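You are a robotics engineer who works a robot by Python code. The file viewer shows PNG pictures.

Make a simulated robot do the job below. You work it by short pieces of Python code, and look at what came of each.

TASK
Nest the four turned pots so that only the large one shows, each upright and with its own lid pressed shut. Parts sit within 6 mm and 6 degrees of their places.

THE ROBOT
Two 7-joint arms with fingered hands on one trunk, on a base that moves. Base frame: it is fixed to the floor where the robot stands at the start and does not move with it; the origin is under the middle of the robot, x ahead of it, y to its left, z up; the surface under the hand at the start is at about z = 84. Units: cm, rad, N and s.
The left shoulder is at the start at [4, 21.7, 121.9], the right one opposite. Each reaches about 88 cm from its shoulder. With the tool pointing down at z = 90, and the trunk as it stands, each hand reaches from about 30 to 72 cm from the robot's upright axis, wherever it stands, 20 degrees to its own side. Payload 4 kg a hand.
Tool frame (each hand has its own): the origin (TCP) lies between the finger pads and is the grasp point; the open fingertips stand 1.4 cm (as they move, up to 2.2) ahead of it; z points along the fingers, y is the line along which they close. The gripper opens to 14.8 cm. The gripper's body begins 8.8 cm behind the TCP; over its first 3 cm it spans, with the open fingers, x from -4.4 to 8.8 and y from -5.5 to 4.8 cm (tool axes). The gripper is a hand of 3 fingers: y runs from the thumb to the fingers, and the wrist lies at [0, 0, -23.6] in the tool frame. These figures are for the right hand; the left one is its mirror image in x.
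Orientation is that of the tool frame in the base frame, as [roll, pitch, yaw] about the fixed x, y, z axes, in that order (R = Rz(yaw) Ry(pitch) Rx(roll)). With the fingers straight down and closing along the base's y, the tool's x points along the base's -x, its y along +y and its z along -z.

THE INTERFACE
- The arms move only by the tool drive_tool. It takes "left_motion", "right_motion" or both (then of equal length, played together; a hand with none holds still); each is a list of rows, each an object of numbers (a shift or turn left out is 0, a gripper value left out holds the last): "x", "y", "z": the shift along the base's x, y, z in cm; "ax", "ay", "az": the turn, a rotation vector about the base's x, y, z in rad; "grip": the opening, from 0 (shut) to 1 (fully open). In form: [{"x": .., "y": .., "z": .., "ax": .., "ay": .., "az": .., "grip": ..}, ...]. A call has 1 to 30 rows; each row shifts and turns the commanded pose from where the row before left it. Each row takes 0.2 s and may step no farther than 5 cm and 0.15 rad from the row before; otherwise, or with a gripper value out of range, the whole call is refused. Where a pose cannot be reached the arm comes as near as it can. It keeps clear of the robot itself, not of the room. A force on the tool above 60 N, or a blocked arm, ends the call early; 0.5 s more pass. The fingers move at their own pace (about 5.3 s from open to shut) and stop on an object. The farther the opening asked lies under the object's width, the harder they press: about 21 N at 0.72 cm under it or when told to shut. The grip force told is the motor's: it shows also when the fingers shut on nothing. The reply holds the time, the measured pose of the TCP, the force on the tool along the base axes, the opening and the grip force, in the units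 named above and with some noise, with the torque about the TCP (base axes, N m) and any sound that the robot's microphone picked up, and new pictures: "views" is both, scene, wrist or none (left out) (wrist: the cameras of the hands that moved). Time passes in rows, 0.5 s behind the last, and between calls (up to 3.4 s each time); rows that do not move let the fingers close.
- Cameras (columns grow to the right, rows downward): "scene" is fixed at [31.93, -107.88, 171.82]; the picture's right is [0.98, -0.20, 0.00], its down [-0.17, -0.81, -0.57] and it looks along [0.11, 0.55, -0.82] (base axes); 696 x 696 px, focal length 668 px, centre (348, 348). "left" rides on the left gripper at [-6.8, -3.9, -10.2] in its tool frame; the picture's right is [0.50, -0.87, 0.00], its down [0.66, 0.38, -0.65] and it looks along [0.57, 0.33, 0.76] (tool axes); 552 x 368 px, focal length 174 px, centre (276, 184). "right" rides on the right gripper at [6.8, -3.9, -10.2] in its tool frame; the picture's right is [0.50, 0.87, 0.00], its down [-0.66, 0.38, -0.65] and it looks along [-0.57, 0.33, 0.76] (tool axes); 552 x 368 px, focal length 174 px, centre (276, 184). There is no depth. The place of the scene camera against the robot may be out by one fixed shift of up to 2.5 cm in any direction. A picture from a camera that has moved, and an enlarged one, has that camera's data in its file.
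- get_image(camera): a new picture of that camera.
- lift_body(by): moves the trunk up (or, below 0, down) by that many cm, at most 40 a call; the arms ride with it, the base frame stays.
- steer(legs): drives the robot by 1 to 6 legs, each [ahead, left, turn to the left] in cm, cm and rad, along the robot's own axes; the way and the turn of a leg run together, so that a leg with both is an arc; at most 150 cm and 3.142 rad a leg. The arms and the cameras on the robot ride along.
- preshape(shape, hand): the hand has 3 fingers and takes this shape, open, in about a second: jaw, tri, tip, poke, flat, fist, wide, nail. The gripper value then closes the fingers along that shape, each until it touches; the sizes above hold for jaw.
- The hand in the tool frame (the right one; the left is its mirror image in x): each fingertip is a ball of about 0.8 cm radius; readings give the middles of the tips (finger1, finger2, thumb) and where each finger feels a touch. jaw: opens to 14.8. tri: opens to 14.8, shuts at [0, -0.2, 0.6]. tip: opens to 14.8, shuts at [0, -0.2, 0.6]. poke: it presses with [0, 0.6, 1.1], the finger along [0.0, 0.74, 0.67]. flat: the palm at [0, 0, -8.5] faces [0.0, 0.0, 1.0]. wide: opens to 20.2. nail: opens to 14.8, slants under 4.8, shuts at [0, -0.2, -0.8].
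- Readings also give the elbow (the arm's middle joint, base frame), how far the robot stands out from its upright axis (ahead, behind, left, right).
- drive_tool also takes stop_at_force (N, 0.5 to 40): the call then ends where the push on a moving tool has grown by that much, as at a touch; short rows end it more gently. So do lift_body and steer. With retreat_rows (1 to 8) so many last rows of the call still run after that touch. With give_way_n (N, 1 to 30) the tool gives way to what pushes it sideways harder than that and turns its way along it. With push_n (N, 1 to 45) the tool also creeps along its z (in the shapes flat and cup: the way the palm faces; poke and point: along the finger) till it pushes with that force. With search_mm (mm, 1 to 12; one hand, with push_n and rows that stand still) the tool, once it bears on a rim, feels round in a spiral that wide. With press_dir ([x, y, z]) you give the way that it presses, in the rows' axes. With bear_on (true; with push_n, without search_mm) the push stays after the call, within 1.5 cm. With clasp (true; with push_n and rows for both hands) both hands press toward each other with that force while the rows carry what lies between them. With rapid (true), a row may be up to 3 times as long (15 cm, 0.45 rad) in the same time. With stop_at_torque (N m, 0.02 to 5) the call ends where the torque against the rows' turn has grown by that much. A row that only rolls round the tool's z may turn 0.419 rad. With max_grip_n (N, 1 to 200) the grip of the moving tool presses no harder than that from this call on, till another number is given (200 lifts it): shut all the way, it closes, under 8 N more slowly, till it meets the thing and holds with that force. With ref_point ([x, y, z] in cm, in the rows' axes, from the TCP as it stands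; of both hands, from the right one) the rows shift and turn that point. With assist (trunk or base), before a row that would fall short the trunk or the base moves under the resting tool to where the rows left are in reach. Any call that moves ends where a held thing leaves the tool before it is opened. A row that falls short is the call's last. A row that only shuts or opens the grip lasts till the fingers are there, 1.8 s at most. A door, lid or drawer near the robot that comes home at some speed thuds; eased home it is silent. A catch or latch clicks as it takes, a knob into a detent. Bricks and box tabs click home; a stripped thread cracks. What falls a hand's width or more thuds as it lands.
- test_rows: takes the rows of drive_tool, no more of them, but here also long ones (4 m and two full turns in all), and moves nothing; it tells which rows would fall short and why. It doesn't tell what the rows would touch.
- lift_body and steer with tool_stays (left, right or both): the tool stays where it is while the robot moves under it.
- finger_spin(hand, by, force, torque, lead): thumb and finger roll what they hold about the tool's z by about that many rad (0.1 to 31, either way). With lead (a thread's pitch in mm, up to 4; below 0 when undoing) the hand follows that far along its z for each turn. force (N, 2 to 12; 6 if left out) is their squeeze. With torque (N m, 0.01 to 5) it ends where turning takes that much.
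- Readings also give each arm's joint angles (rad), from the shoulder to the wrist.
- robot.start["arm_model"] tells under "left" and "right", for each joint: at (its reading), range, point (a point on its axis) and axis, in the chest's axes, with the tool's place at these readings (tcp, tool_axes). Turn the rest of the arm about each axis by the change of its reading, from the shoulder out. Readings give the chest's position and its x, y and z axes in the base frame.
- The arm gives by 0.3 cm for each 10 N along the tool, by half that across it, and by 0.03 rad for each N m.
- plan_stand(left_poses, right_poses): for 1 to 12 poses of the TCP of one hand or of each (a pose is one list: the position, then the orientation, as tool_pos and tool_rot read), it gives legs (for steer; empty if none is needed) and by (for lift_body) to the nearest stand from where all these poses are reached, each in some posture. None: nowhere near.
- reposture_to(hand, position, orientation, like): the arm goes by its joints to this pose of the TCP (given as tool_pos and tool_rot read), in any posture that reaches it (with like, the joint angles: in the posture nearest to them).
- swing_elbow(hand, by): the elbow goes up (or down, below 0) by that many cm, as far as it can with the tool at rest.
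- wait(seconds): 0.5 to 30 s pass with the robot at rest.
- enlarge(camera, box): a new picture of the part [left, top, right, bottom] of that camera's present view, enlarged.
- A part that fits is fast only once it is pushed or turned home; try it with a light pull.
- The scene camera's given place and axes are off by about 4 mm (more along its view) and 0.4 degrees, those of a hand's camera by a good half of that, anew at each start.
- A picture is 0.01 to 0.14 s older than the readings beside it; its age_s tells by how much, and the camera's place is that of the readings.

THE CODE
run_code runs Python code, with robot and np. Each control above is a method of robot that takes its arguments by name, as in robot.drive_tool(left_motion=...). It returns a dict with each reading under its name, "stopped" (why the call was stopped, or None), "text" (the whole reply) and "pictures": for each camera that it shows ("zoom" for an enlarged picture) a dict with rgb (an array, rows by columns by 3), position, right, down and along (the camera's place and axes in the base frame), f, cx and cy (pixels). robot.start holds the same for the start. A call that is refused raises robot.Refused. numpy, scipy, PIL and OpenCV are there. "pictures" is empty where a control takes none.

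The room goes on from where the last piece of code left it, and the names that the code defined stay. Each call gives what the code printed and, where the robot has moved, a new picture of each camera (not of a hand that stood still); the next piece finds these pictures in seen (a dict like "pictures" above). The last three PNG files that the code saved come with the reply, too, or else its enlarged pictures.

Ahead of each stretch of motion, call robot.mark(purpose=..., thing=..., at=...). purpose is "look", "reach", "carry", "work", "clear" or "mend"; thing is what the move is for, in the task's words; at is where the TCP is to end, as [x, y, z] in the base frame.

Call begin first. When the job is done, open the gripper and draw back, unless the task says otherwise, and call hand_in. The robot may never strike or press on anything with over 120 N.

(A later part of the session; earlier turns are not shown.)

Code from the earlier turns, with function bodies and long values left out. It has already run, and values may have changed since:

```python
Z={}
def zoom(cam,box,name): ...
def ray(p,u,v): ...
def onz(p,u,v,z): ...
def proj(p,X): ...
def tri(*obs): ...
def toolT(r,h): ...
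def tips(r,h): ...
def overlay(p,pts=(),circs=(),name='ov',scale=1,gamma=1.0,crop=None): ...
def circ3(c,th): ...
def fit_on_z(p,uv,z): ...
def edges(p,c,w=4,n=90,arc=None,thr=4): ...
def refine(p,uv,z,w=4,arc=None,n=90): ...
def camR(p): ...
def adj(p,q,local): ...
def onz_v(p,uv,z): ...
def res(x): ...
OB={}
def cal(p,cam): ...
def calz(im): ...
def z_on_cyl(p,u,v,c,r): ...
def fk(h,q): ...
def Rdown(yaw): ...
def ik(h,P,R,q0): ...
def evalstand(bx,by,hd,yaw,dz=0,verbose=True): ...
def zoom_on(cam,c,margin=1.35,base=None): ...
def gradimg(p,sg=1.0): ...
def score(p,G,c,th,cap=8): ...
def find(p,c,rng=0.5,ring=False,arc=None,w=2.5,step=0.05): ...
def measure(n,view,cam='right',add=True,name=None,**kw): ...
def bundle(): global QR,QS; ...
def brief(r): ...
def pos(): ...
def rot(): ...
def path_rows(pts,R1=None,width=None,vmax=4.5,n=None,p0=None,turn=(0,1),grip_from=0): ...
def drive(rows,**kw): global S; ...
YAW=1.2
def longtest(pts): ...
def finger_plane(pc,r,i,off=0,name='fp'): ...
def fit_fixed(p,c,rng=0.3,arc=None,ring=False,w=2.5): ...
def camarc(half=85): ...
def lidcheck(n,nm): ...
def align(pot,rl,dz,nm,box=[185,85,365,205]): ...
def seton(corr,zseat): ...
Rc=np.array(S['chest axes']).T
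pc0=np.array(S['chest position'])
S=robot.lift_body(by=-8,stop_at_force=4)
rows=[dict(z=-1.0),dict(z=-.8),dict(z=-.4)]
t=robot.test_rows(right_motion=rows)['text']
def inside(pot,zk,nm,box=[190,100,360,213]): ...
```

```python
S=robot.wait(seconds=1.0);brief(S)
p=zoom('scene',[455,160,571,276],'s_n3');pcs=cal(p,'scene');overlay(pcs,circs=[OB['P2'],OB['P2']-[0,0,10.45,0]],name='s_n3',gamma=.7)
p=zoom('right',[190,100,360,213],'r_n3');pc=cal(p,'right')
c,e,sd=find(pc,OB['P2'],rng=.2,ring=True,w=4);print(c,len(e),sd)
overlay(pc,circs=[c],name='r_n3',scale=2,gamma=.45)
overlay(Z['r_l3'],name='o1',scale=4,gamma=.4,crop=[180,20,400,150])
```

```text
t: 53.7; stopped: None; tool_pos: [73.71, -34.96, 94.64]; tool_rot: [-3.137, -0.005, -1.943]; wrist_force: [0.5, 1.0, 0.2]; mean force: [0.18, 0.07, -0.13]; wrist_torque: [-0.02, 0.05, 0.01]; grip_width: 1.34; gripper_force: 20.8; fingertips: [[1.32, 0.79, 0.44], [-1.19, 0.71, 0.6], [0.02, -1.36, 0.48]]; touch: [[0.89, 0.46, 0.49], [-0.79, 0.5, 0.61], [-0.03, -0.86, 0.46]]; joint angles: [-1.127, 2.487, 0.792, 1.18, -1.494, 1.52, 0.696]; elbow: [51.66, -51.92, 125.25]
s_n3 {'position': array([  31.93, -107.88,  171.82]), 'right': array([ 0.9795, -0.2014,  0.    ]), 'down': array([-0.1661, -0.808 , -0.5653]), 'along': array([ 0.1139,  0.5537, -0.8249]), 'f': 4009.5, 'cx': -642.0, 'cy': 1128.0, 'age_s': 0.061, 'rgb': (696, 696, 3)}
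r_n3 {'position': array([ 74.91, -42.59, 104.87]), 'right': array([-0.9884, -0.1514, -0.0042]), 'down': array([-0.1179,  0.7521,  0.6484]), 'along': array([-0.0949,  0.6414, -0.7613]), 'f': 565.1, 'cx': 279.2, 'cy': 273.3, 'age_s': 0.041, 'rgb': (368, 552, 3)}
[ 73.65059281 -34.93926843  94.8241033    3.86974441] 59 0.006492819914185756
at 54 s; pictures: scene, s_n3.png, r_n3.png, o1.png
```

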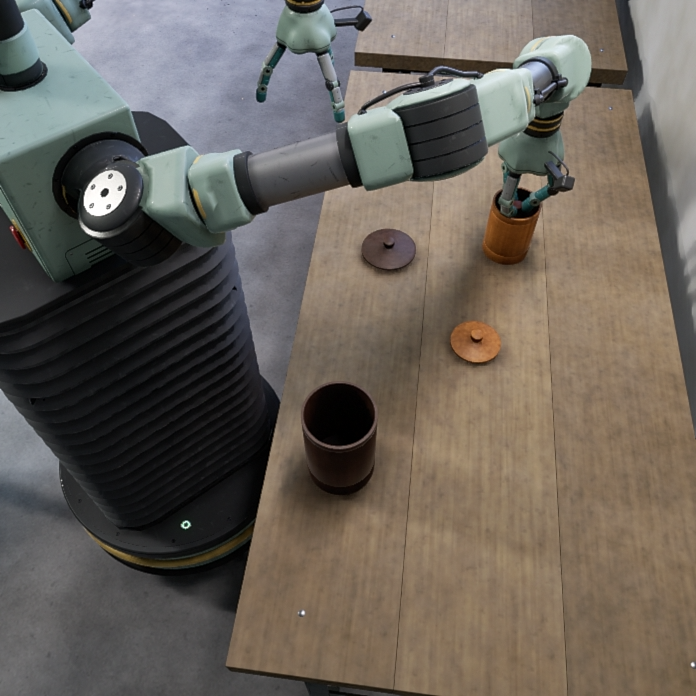

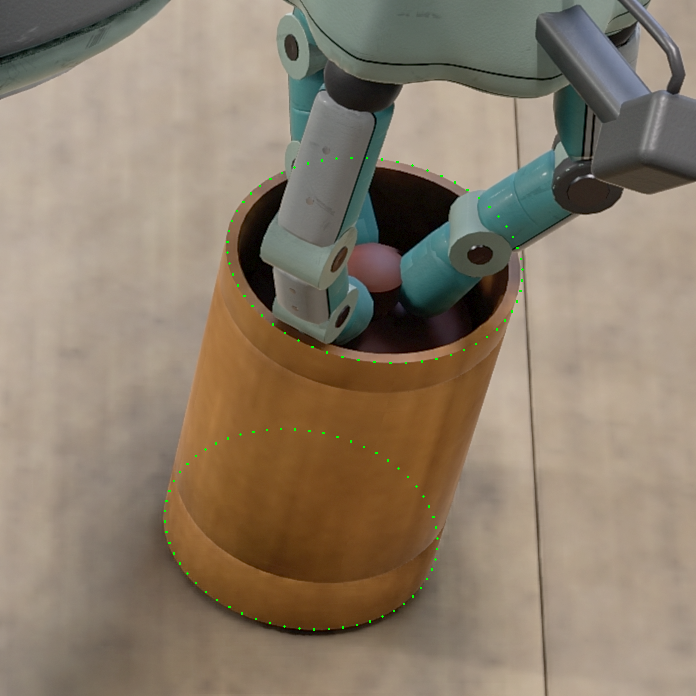

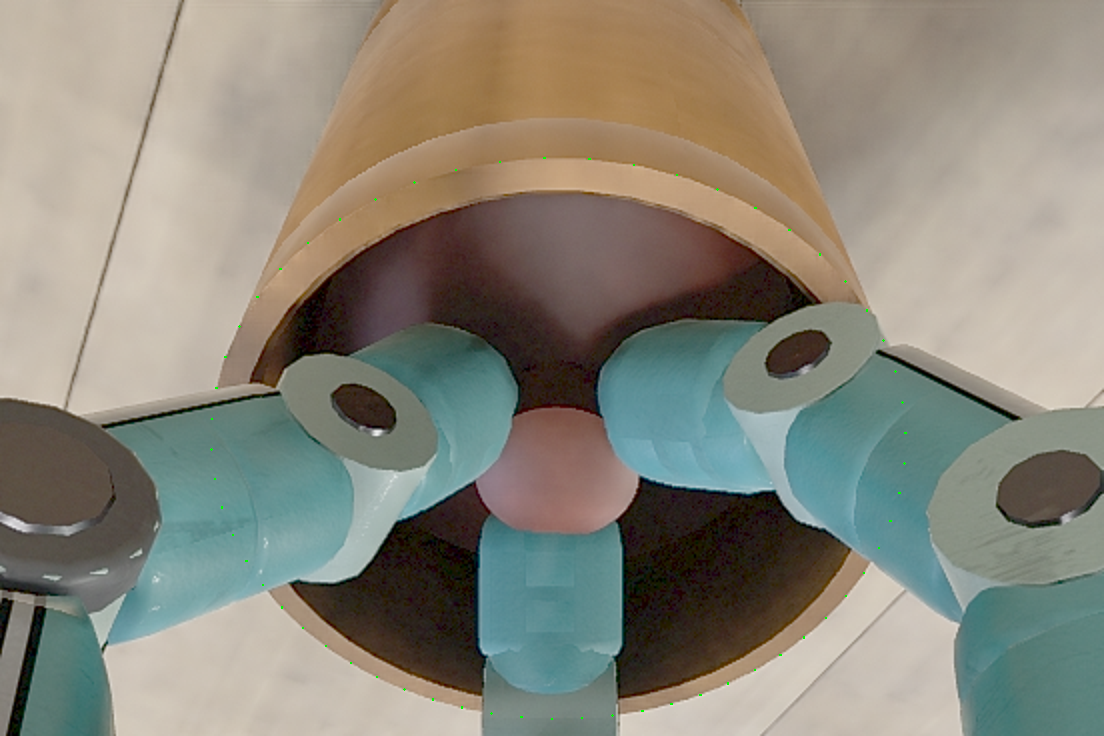

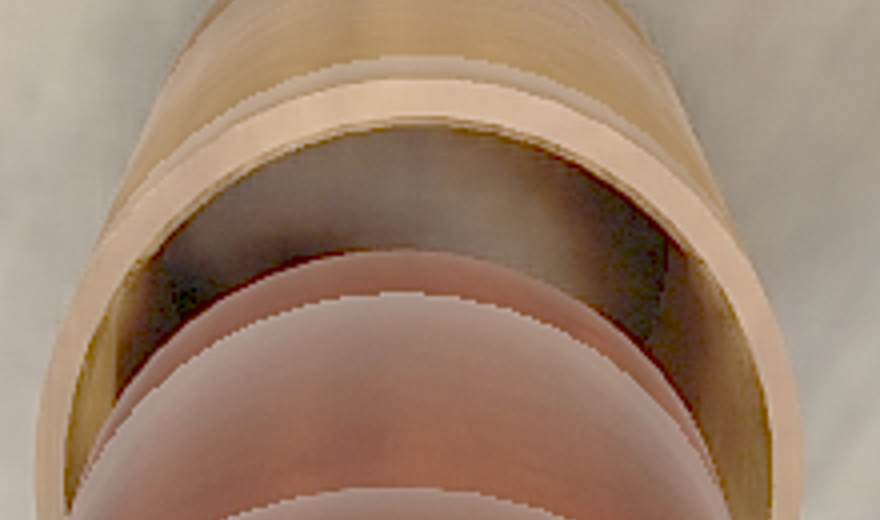

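```python
print('P4',z_on_cyl(calz('s_p4'),345,322,OB['P4'],OB['P4'][3]-.32))
print('P3',[z_on_cyl(calz('zC'),*uv,OB['P3'],OB['P3'][3]-.32) for uv in[(305,501),(370,527),(398,575)]])
print('P1',[z_on_cyl(calz('zA'),*uv,OB['P1'],OB['P1'][3]-.32) for uv in[(207,354),(240,335)]])
pc=cal(Z['r_l3'],'right');c=np.array([73.55,-34.89,94.82,3.58])
print('P2',z_on_cyl(pc,347,85,c,3.58),z_on_cyl(pc,343,102,c,3.58))
overlay(calz('zA'),circs=[[*OB['P1'][:2],z,4.38] for z in(84.55,)],name='o1',gamma=.3,scale=2,crop=[120,230,470,420])
overlay(calz('zC'),circs=[[*OB['P3'][:2],z,2.78] for z in(84.55,)],name='o2',gamma=.35,scale=3,crop=[230,440,470,630])
overlay(pc,circs=[[*c[:2],z,3.58] for z in(84.55,)],name='o3',scale=6,gamma=.4,crop=[190,40,380,130])
```

```text
P4 [89.66 84.55]
P3 [array([96.23, 79.9 ]), array([98.35, 81.86]), array([93.92, 83.61])]
P1 [array([99.  , 84.38]), array([100.67,  84.41])]
P2 [96.76 84.13] [99.69 84.32]
at 54 s; pictures: o1.png, o2.png, o3.png
```

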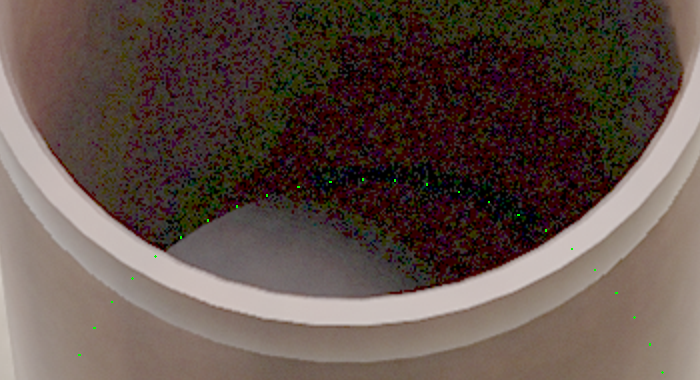

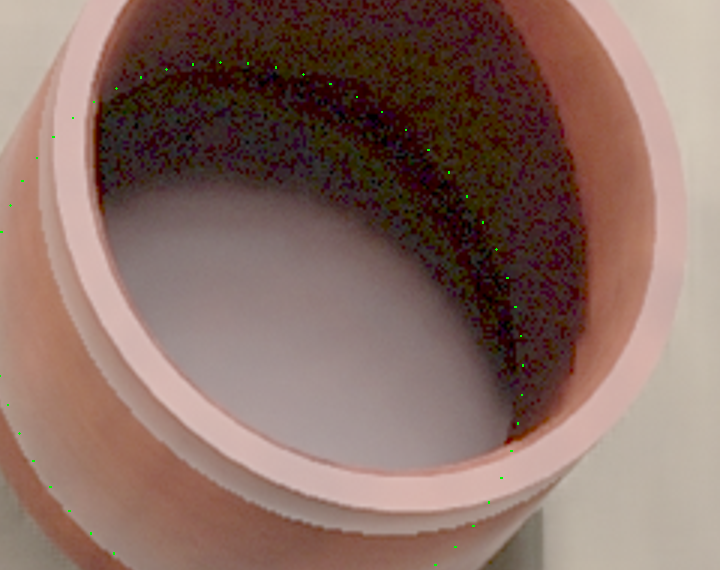

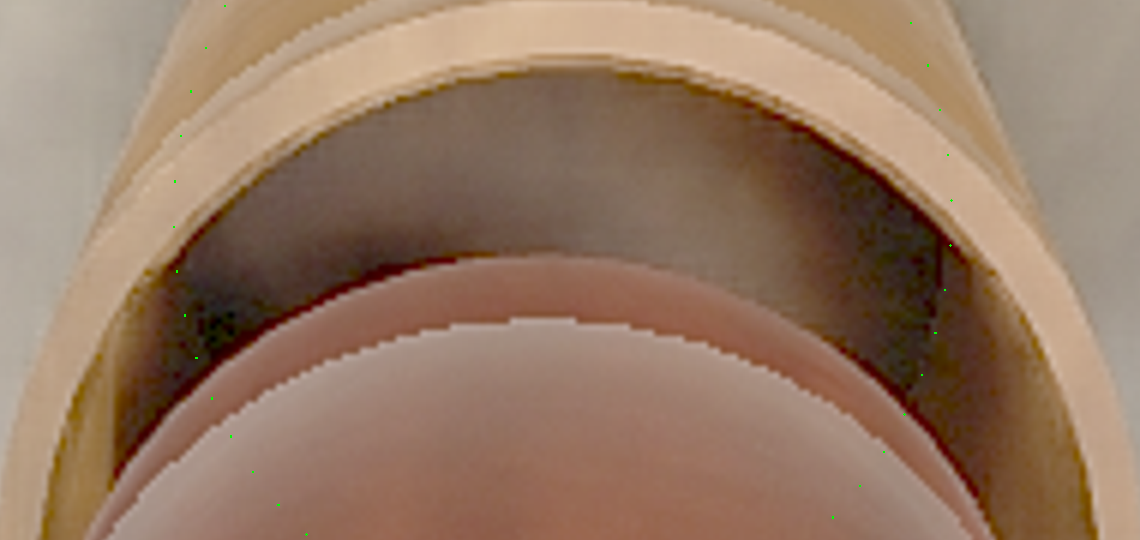

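```python
robot.mark(purpose='clear',thing='red pot, shut',at=[float(v) for v in pos()])
drive([dict(grip=2.28/14.8)])
inside('P2',OB['P2'][2]-1.15,'r_o3')
p=zoom('scene',[455,160,571,276],'s_o3');pcs=cal(p,'scene');overlay(pcs,circs=[OB['P2']],name='s_o3',gamma=.7)
```

```text
t: 55.1; stopped: None; tool_pos: [73.64, -34.92, 94.77]; tool_rot: [-3.137, -0.003, -1.943]; wrist_force: [0.4, -0.7, 2.7]; mean force: [0.21, -0.06, 0.9]; wrist_torque: [0.02, 0.03, -0.02]; grip_width: 2.38; gripper_force: 0.1; fingertips: [[1.62, 1.02, 0.54], [-1.62, 0.86, 0.58], [0.01, -1.82, 0.49]]; touch: [[3.13, 1.82, -0.01], [-3.12, 1.91, -0.04], None]; joint angles: [-1.126, 2.487, 0.794, 1.18, -1.492, 1.522, 0.695]; elbow: [51.66, -51.92, 125.25]; right joints allow a turn about the tool's z of: [2.269, -3.665]
r_o3 {'position': array([ 74.83, -42.58, 105.07]), 'right': array([-0.9885, -0.1513, -0.0037]), 'down': array([-0.1174,  0.7513,  0.6495]), 'along': array([-0.0955,  0.6424, -0.7604]), 'f': 565.1, 'cx': 279.2, 'cy': 273.3, 'age_s': 0.02, 'rgb': (368, 552, 3)}
pot [ 73.49 -34.78  94.82   3.9 ] 66 tcp-pot [ 0.15 -0.14 -0.05]
s_o3 {'position': array([  31.93, -107.88,  171.82]), 'right': array([ 0.9795, -0.2014,  0.    ]), 'down': array([-0.1661, -0.808 , -0.5653]), 'along': array([ 0.1139,  0.5537, -0.8249]), 'f': 4009.5, 'cx': -642.0, 'cy': 1128.0, 'age_s': 0.107, 'rgb': (696, 696, 3)}
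at 55 s; pictures: scene, right, r_o3.png, s_o3.png
```

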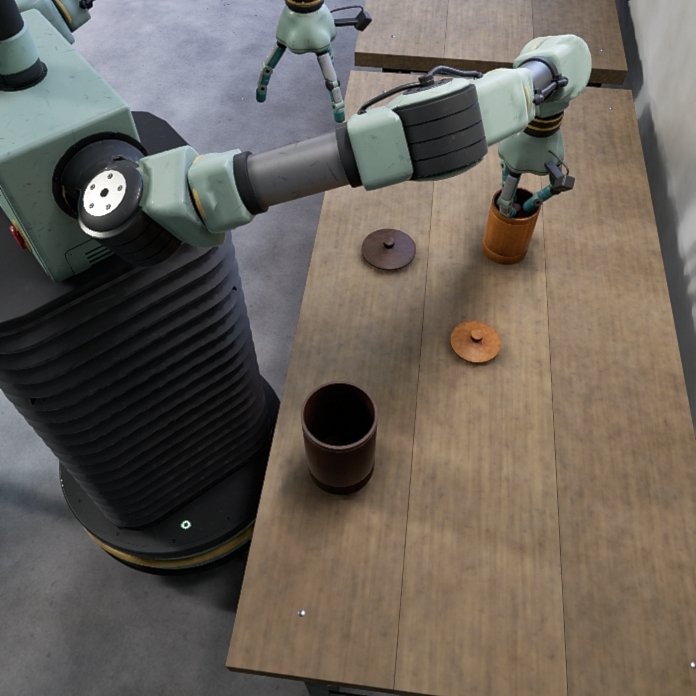

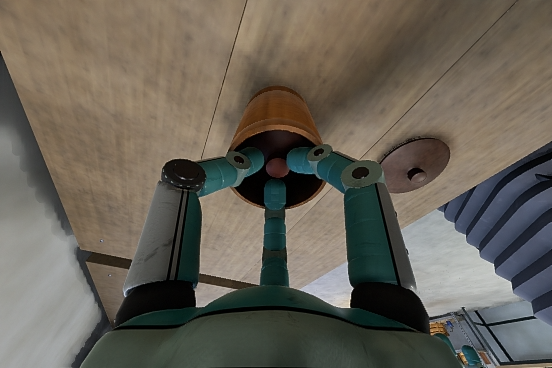

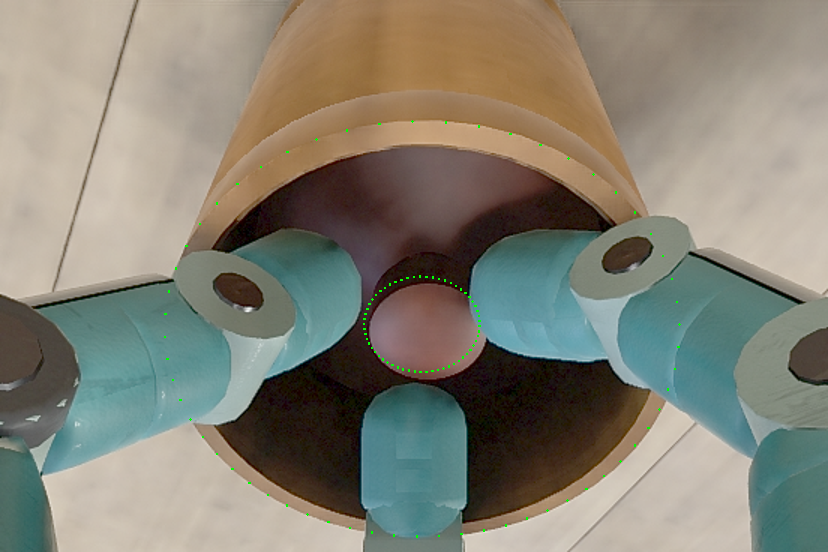

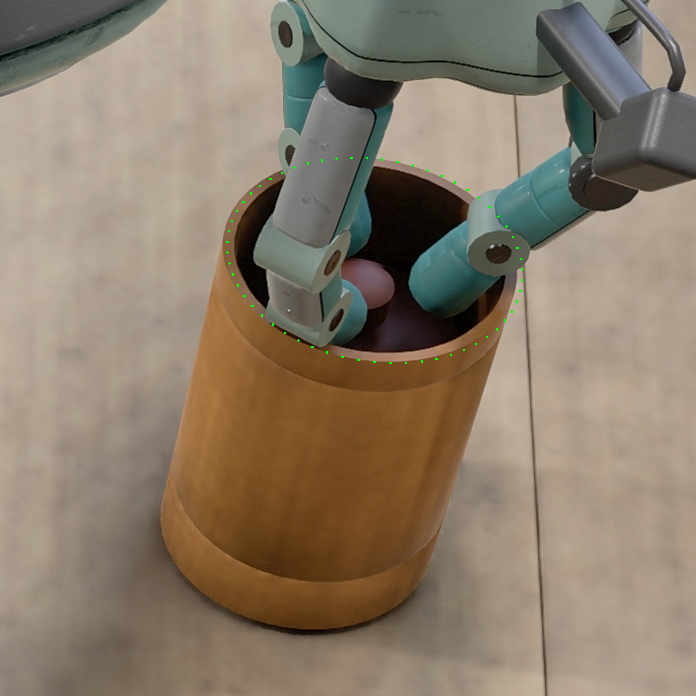

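```python
a=pos();b=OB['L2']
rows=path_rows([[a[0],a[1],101.5],[b[0],b[1],97.5],[b[0],b[1],87.2]],width=3.1,n=12,grip_from=3)
t=robot.test_rows(right_motion=rows)['text'];print(t);assert t.startswith('every')
print((a+np.cumsum([[r['x'],r['y'],r['z']] for r in rows],0)).round(1))
```

```text
every row is in reach
right fingertips at the last pose, as now bent (base frame): [[60.8, -54.2, 86.6], [62.1, -51.3, 86.5], [64.0, -53.8, 86.6]]
[[ 73.6 -34.9  95.4]
 [ 73.4 -35.3  97.1]
 [ 72.5 -36.7  99. ]
 [ 70.9 -39.3  99.9]
 [ 68.9 -42.5  99.8]
 [ 66.9 -45.8  99. ]
 [ 65.  -48.8  97.4]
 [ 63.6 -51.1  95. ]
 [ 62.8 -52.5  92.1]
 [ 62.4 -53.   89.5]
 [ 62.4 -53.1  87.8]
 [ 62.4 -53.1  87.2]]
at 55 s; pictures: scene
```

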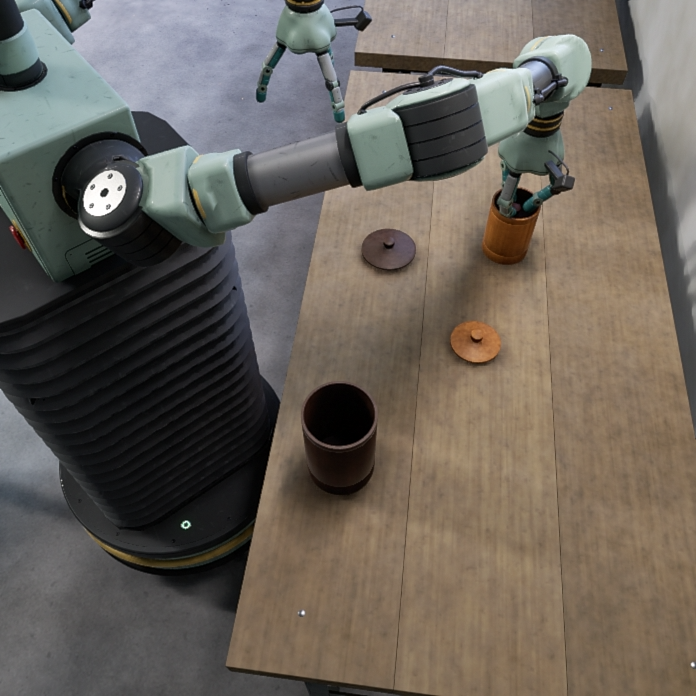

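```python
robot.mark(purpose='reach',thing='lid of the orange pot',at=[float(b[0]),float(b[1]),87.1])
drive(rows)
cl=lidcheck('L2','r_g2')
p=zoom_on('scene',OB['P2']);pc=cal(p,'scene');c3,_=fit_fixed(pc,OB['P2'],ring=True);k4,_=fit_fixed(pc,[*c3[:2],OB['P2'][2]-1.15,.95]);print('P2',c3,'knob3',k4);overlay(pc,circs=[c3,k4],name='o2',gamma=.6)
```

```text
t: 58.0; stopped: None; tool_pos: [62.33, -53.09, 87.3]; tool_rot: [-3.137, -0.005, -1.943]; wrist_force: [-0.3, -0.1, 0.4]; wrist_torque: [0.02, 0.04, -0.02]; grip_width: 2.92; gripper_force: 0.1; fingertips: [[1.94, 1.15, 0.6], [-2.05, 1.21, 0.64], [0.03, -2.27, 0.63]]; joint angles: [-0.84, 1.915, 0.52, 1.805, -1.827, 1.401, 0.857]; elbow: [42.85, -71.07, 121.1]; right joints allow a turn about the tool's z of: [2.094, -3.84]
r_g2 {'position': array([ 63.54, -60.64,  97.53]), 'right': array([-0.9885, -0.1516, -0.0024]), 'down': array([-0.1168,  0.7505,  0.6504]), 'along': array([-0.0968,  0.6431, -0.7596]), 'f': 640.4, 'cx': 279.7, 'cy': 290.7, 'age_s': 0.029, 'rgb': (368, 552, 3)}
lid [ 62.37 -52.99  84.93   3.9 ] 85 [ 62.374 -52.994  84.926   3.895] rel [ 0.04  0.1  -2.37]
P2 [ 73.89726838 -34.73265292  94.8241033    3.89934635] knob3 [ 73.68570963 -35.21998793  93.6741033    0.95      ]
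at 58 s; pictures: scene, right, r_g2.png, o2.png
```

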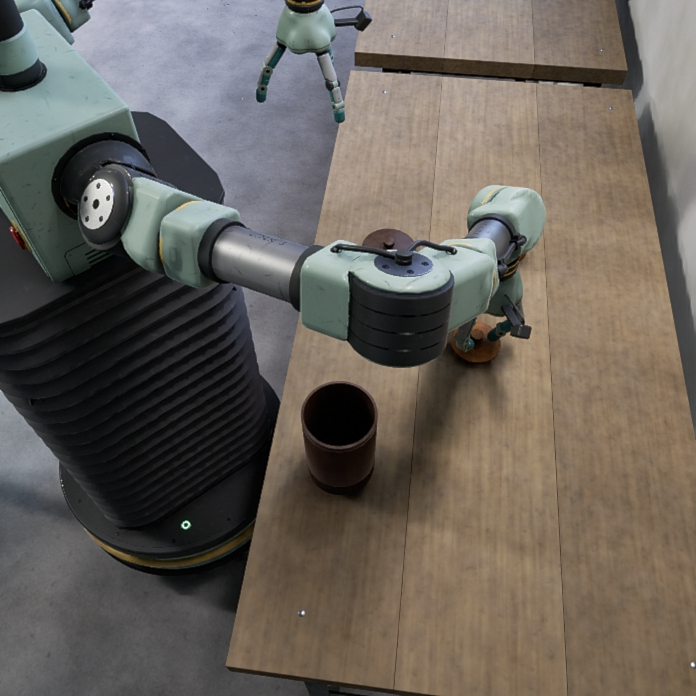

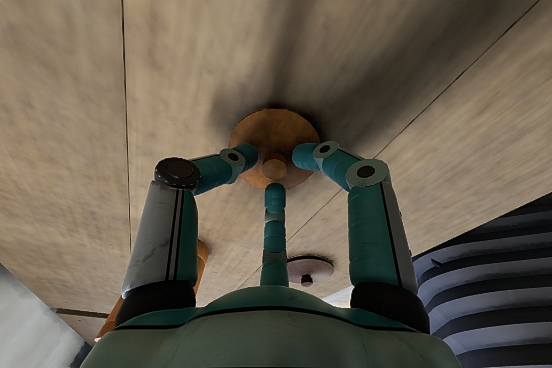

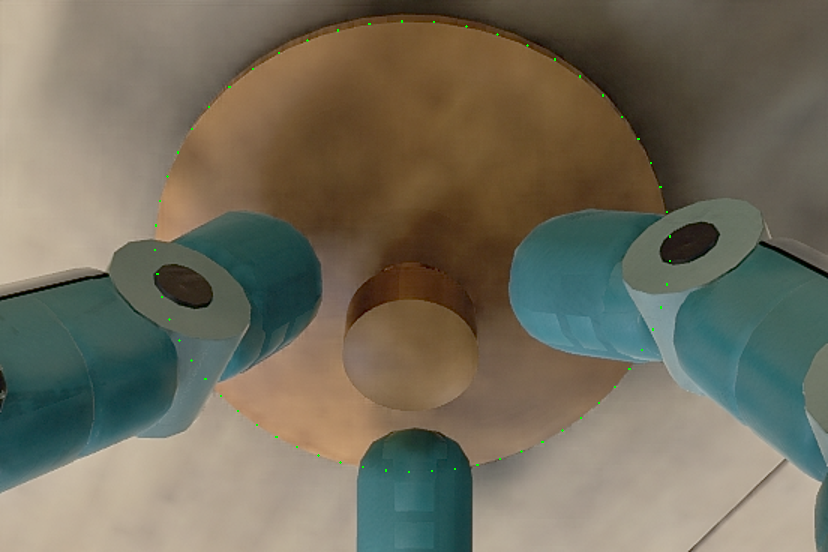

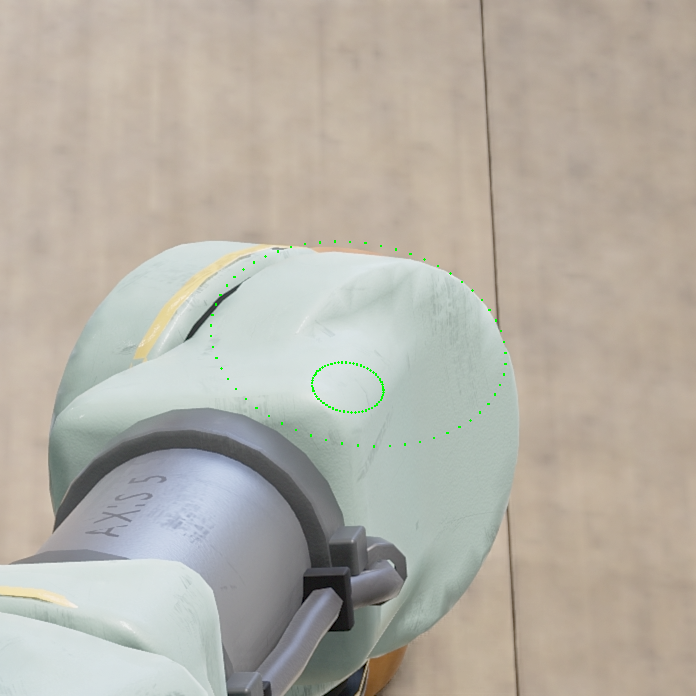

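```python
OB['P2']=np.array([73.5,-34.82,94.78,3.9])
drive([dict(y=.04,z=-.24),dict(grip=0.0)])
DZ=pos()[2]-OB['L2'][2]+0.02
assert 1.2<S['right_grip_width']<2.0
a=pos();b=OB['P2']
rows=path_rows([[a[0],a[1],100.5],[b[0],b[1],104.0],[b[0],b[1],100.5]],n=12)
t=robot.test_rows(right_motion=rows+[dict(z=-4.)])['text'];print(t);assert t.startswith('every')
robot.mark(purpose='carry',thing='lid of the orange pot',at=[float(b[0]),float(b[1]),97.2])
drive(rows)
corr=align('P2',3.9,DZ,'r_h2',box=[175,75,375,208])
p=zoom('scene',[455,150,571,266],'s_h2');pcs=cal(p,'scene');overlay(pcs,circs=[OB['P2']],name='s_h2',gamma=.6)
```

```text
t: 59.4; stopped: None; tool_pos: [62.25, -53.04, 87.0]; tool_rot: [-3.137, -0.005, -1.943]; wrist_force: [-0.5, -0.1, -0.5]; wrist_torque: [-0.02, 0.01, 0.01]; grip_width: 1.35; gripper_force: 14.8; fingertips: [[1.25, 0.82, 0.61], [-1.26, 0.83, 0.63], [0.01, -1.39, 0.52]]; touch: [[0.81, 0.63, 0.51], [-0.77, 0.46, 0.58], [-0.03, -0.75, 0.54]]; joint angles: [-0.846, 1.913, 0.52, 1.803, -1.827, 1.391, 0.86]; elbow: [42.78, -70.94, 121.27]; right joints allow a turn about the tool's z of: [2.094, -3.84]
every row is in reach
right fingertips at the last pose, as now bent (base frame): [[72.4, -35.8, 95.8], [73.3, -33.3, 95.8], [74.8, -35.3, 95.9]]
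t: 62.4; stopped: None; tool_pos: [73.67, -34.69, 100.45]; tool_rot: [-3.137, -0.005, -1.943]; wrist_force: [1.1, 0.3, 0.6]; wrist_torque: [-0.03, -0.03, -0.02]; grip_width: 1.34; gripper_force: 15.0; fingertips: [[1.25, 0.82, 0.61], [-1.22, 0.69, 0.57], [-0.05, -1.27, 0.55]]; touch: [[0.9, 0.52, 0.59], [-0.86, 0.55, 0.58], [0.03, -0.76, 0.57]]; joint angles: [-1.03, 2.52, 0.768, 1.129, -1.475, 1.644, 0.607]; elbow: [50.59, -51.3, 128.06]; right joints allow a turn about the tool's z of: [2.269, -3.491]
r_h2 {'position': array([ 74.93, -42.44, 110.61]), 'right': array([-0.9885, -0.1512, -0.0035]), 'down': array([-0.1172,  0.751 ,  0.6498]), 'along': array([-0.0955,  0.6428, -0.7601]), 'f': 480.3, 'cx': 278.8, 'cy': 301.3, 'age_s': 0.019, 'rgb': (368, 552, 3)}
lid [ 73.65 -34.73  98.36   3.9 ] 51 pot [ 73.6  -34.84  94.78   3.9 ] 86 corr [-0.05 -0.11] [ 73.648 -34.725  98.356   3.9  ] [ 73.602 -34.844  94.78    3.896]
s_h2 {'position': array([  31.93, -107.88,  171.82]), 'right': array([ 0.9795, -0.2014,  0.    ]), 'down': array([-0.1661, -0.808 , -0.5653]), 'along': array([ 0.1139,  0.5537, -0.8249]), 'f': 4009.5, 'cx': -642.0, 'cy': 1188.0, 'age_s': 0.106, 'rgb': (696, 696, 3)}
at 62 s; pictures: scene, right, r_h2.png, s_h2.png
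```

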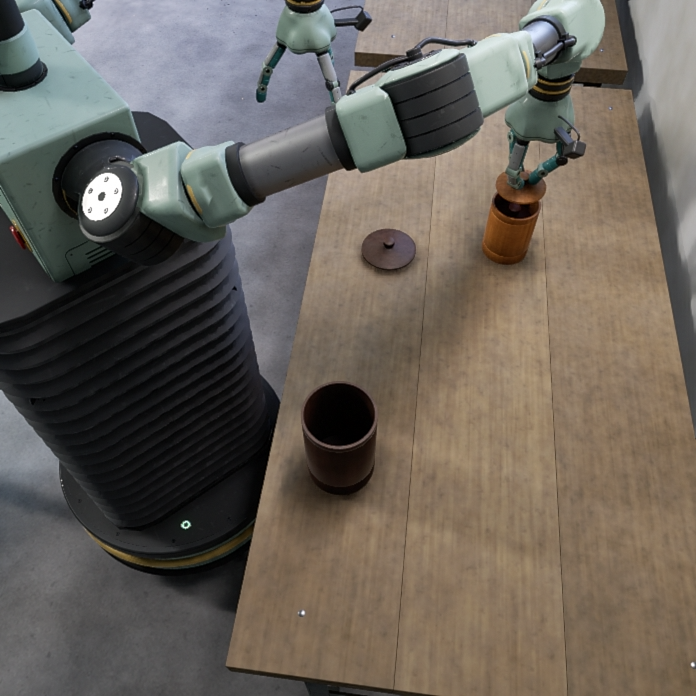

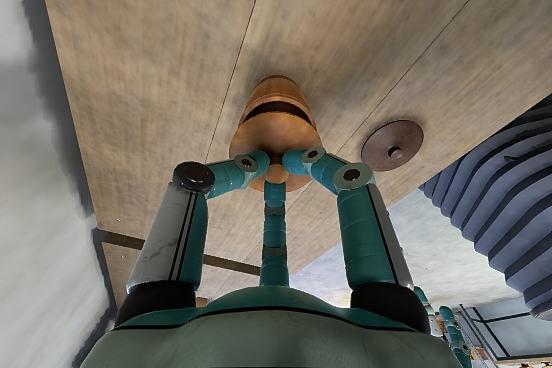

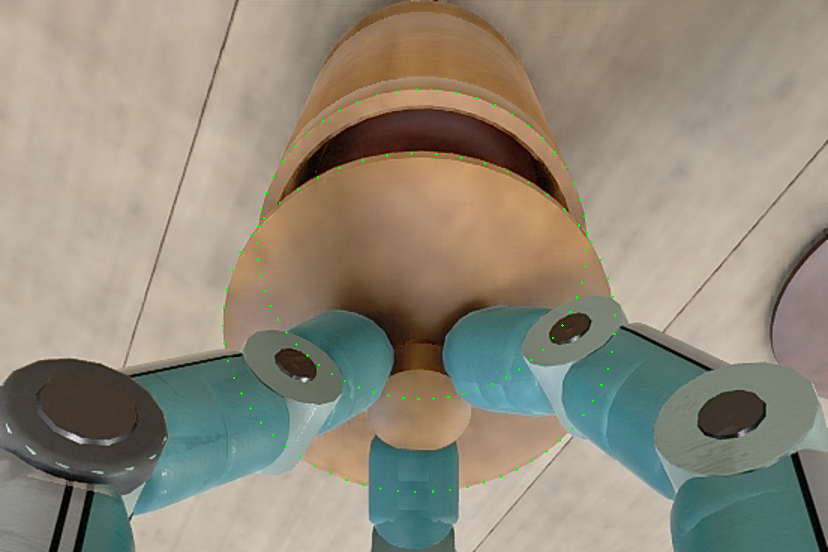

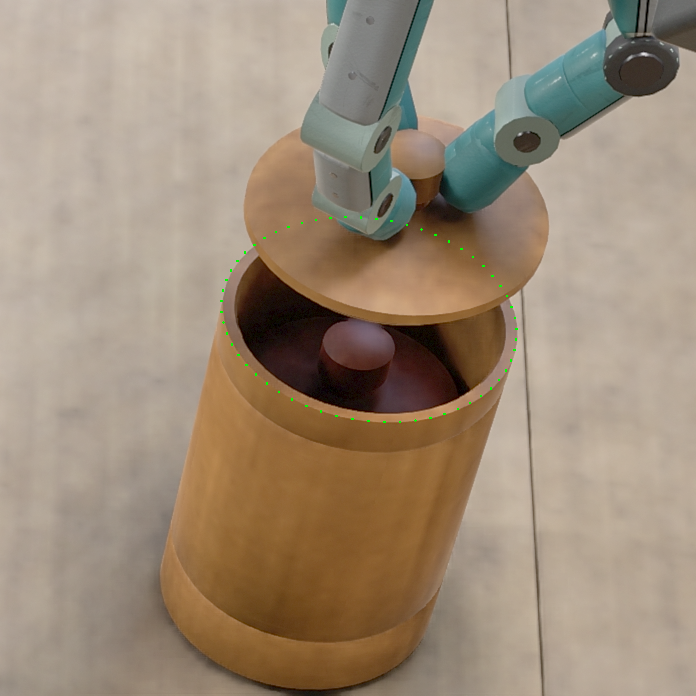

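```python
c3,_=fit_fixed(pcs,OB['P2'],ring=True);k4,_=fit_fixed(pcs,[*c3[:2],OB['P2'][2]-1.15,.95]);print('P2',c3,'knob3',k4)
seton(corr,94.78+.3+DZ)
p=zoom('right',[190,95,360,208],'r_i2');overlay(p,name='r_i2',scale=1.5,gamma=.6)
p=zoom('scene',[455,150,571,266],'s_i2')
```

```text
P2 [ 73.53542361 -34.83816846  94.78         3.9       ] knob3 [ 73.53125657 -34.66654373  93.63         0.95      ]
t: 65.1; stopped: stopped in row 9 (right hand): the force on the tool changed by as much as was asked; the commanded pose now lies on the row's line, as far along as the tool got; tool_pos: [73.55, -34.93, 97.11]; tool_rot: [-3.137, -0.005, -1.943]; wrist_force: [-0.5, -0.8, 0.0]; wrist_torque: [0.02, 0.0, -0.02]; grip_width: 1.39; gripper_force: 19.6; fingertips: [[1.29, 0.74, 0.51], [-1.19, 0.67, 0.52], [-0.04, -1.36, 0.43]]; touch: [[0.84, 0.6, 0.47], [-0.81, 0.57, 0.52], [0.01, -0.82, 0.48]]; joint angles: [-1.075, 2.503, 0.764, 1.166, -1.468, 1.564, 0.66]; elbow: [51.05, -51.86, 126.62]; right joints allow a turn about the tool's z of: [2.269, -3.665]; stopped in row 9 (right hand): the force on the tool changed by as much as was asked; the commanded pose now lies on the row's line, as far along as the tool got
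r_i2 {'position': array([ 74.86, -42.68, 107.4 ]), 'right': array([-0.9882, -0.153 , -0.0032]), 'down': array([-0.1185,  0.7517,  0.6487]), 'along': array([-0.0968,  0.6415, -0.761 ]), 'f': 565.1, 'cx': 279.2, 'cy': 289.5, 'age_s': 0.024, 'rgb': (368, 552, 3)}
s_i2 {'position': array([  31.93, -107.88,  171.82]), 'right': array([ 0.9795, -0.2014,  0.    ]), 'down': array([-0.1661, -0.808 , -0.5653]), 'along': array([ 0.1139,  0.5537, -0.8249]), 'f': 4009.5, 'cx': -642.0, 'cy': 1188.0, 'age_s': 0.078, 'rgb': (696, 696, 3)}
at 65 s; pictures: scene, right, r_i2.png, s_i2.png
```

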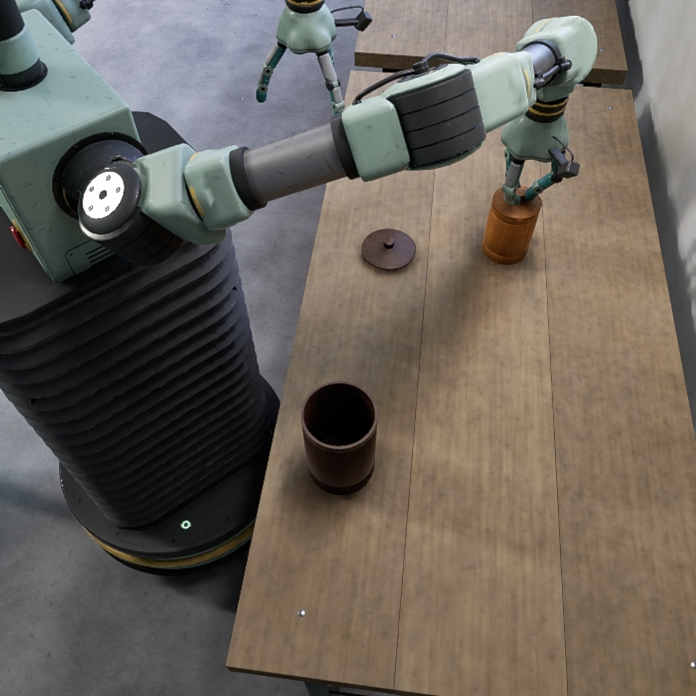

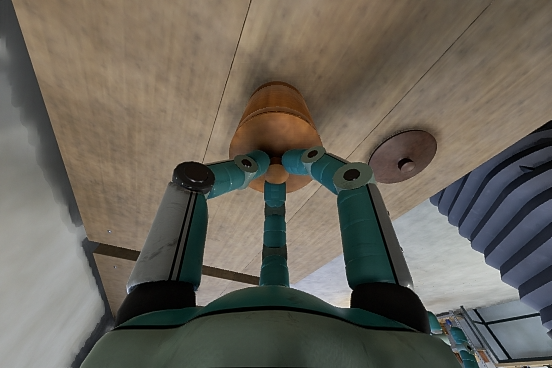

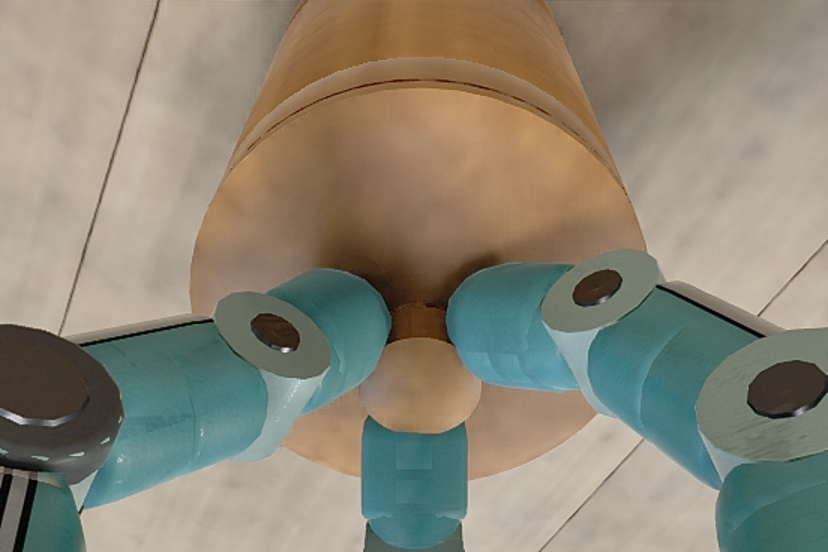

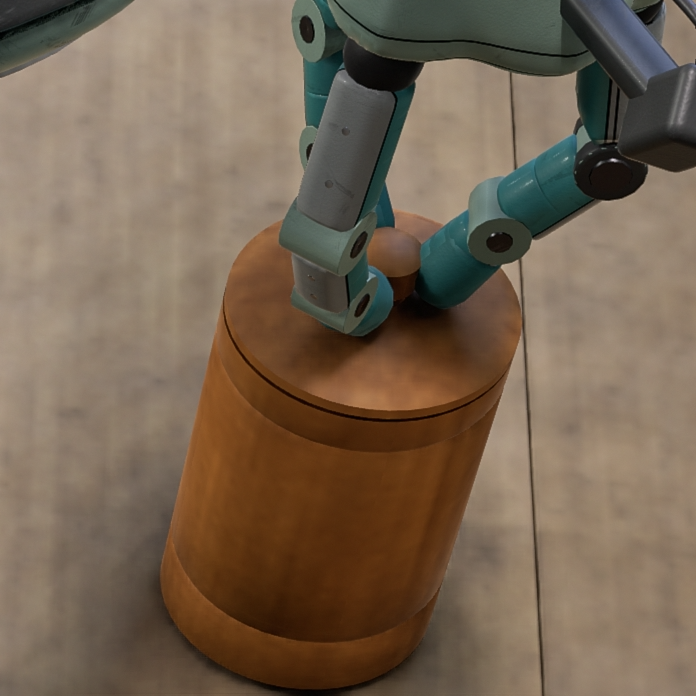

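```python
robot.mark(purpose='work',thing='lid of the orange pot',at=[73.55,-34.9,96.9])
drive([dict(z=0.)]*5,push_n=15)
p=zoom('right',[190,95,360,208],'r_j2');overlay(p,name='r_j2',scale=1.5,gamma=.6)
p=zoom('scene',[455,150,571,266],'s_j2')
```

```text
t: 66.4; stopped: None; tool_pos: [73.7, -34.92, 97.01]; tool_rot: [-3.132, 0.003, -1.945]; wrist_force: [-0.8, -0.7, 14.2]; mean force: [0.18, -0.08, 10.29]; wrist_torque: [0.04, 0.07, -0.01]; grip_width: 1.44; gripper_force: 21.1; fingertips: [[1.29, 0.74, 0.51], [-1.19, 0.67, 0.52], [-0.04, -1.36, 0.43]]; touch: [[0.88, 0.57, 0.45], [-0.81, 0.44, 0.53], [-0.06, -0.73, 0.47]]; joint angles: [-1.082, 2.501, 0.764, 1.162, -1.466, 1.55, 0.663]; elbow: [51.2, -51.8, 126.67]; right joints allow a turn about the tool's z of: [2.269, -3.665]; heard: snap
r_j2 {'position': array([ 74.81, -42.74, 107.19]), 'right': array([-0.9888, -0.1486, -0.0107]), 'down': array([-0.1196,  0.748 ,  0.6529]), 'along': array([-0.0891,  0.6469, -0.7574]), 'f': 565.1, 'cx': 279.2, 'cy': 289.5, 'age_s': 0.037, 'rgb': (368, 552, 3)}
s_j2 {'position': array([  31.93, -107.88,  171.82]), 'right': array([ 0.9795, -0.2014,  0.    ]), 'down': array([-0.1661, -0.808 , -0.5653]), 'along': array([ 0.1139,  0.5537, -0.8249]), 'f': 4009.5, 'cx': -642.0, 'cy': 1188.0, 'age_s': 0.124, 'rgb': (696, 696, 3)}
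at 66 s; pictures: scene, r_j2.png, s_j2.png
```

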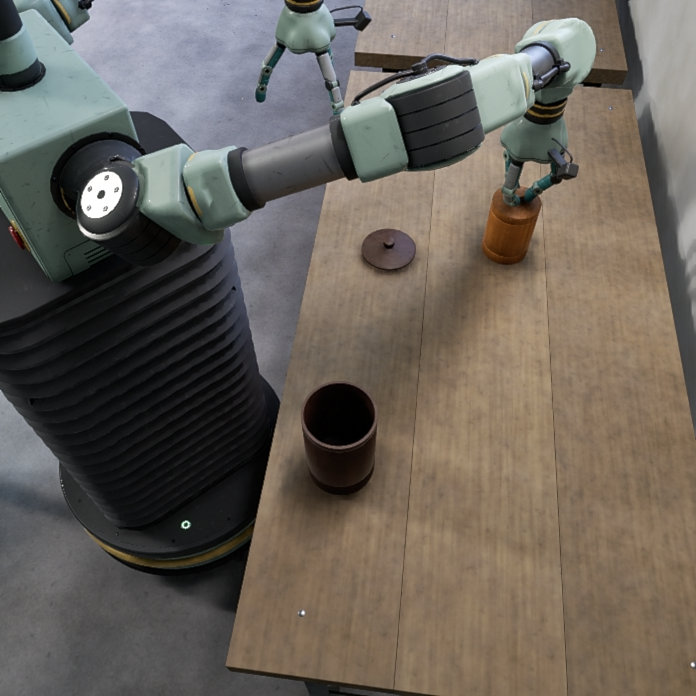

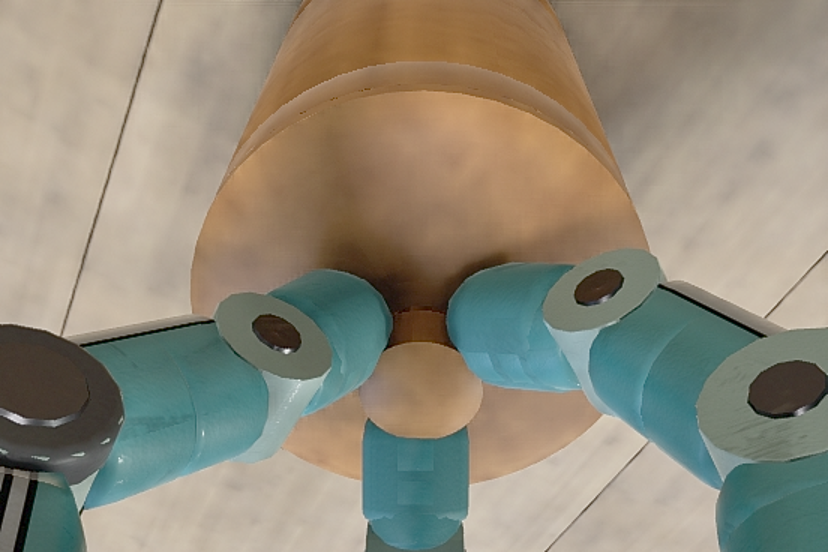

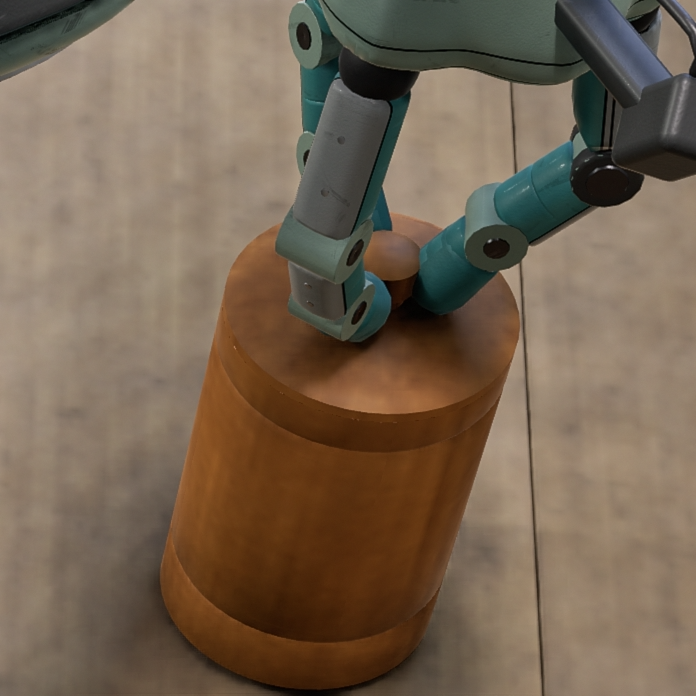

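```python
b=OB['P1']
robot.mark(purpose='carry',thing='orange pot, shut',at=[float(b[0]),float(b[1]),97.8])
drive([dict(z=.5),dict(z=1.0),dict(z=1.3)])
p=zoom('scene',[445,140,585,280],'s_k2')
def chain(pts):
    rows=[];p=pos()
    for q in pts:
        d=np.array(q)-p;p=np.array(q);rows.append(dict(x=float(d[0]),y=float(d[1]),z=float(d[2])))
    print(robot.test_rows(right_motion=rows)['text'])
l=OB['L1']
for dz in(0,8):
    print('trunk +',dz)
    chain([[x,y,z-dz] for x,y,z in[(60,-48,114),(b[0],b[1],116),(b[0],b[1],97.3),(b[0],b[1],105),(47,-47,103),(l[0],l[1],95),(l[0],l[1],87),(l[0],l[1],98),(45,-52,107),(b[0],b[1],106),(b[0],b[1],100.5)]])
```

```text
t: 67.5; stopped: None; tool_pos: [73.57, -34.92, 99.17]; tool_rot: [-3.135, -0.002, -1.943]; wrist_force: [0.7, -0.4, -2.2]; wrist_torque: [-0.01, 0.01, 0.02]; grip_width: 1.37; gripper_force: 21.1; fingertips: [[1.31, 0.8, 0.53], [-1.29, 0.72, 0.53], [0.04, -1.37, 0.65]]; touch: [[0.74, 0.63, 0.55], [-0.84, 0.49, 0.6], [0.04, -0.85, 0.58]]; joint angles: [-1.038, 2.515, 0.745, 1.147, -1.454, 1.599, 0.627]; elbow: [50.79, -51.72, 127.65]; right joints allow a turn about the tool's z of: [2.269, -3.491]
s_k2 {'position': array([  31.93, -107.88,  171.82]), 'right': array([ 0.9795, -0.2014,  0.    ]), 'down': array([-0.1661, -0.808 , -0.5653]), 'along': array([ 0.1139,  0.5537, -0.8249]), 'f': 3322.1, 'cx': -482.2, 'cy': 1034.1, 'age_s': 0.074, 'rgb': (696, 696, 3)}
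trunk + 0
every row is in reach
right fingertips at the last pose, as now bent (base frame): [[36.6, -69.7, 99.8], [37.7, -67.3, 99.8], [39.1, -69.2, 99.7]]
trunk + 8
every row is in reach
right fingertips at the last pose, as now bent (base frame): [[36.6, -69.7, 91.8], [37.7, -67.3, 91.8], [39.1, -69.2, 91.7]]
at 68 s; pictures: scene, right, s_k2.png
```

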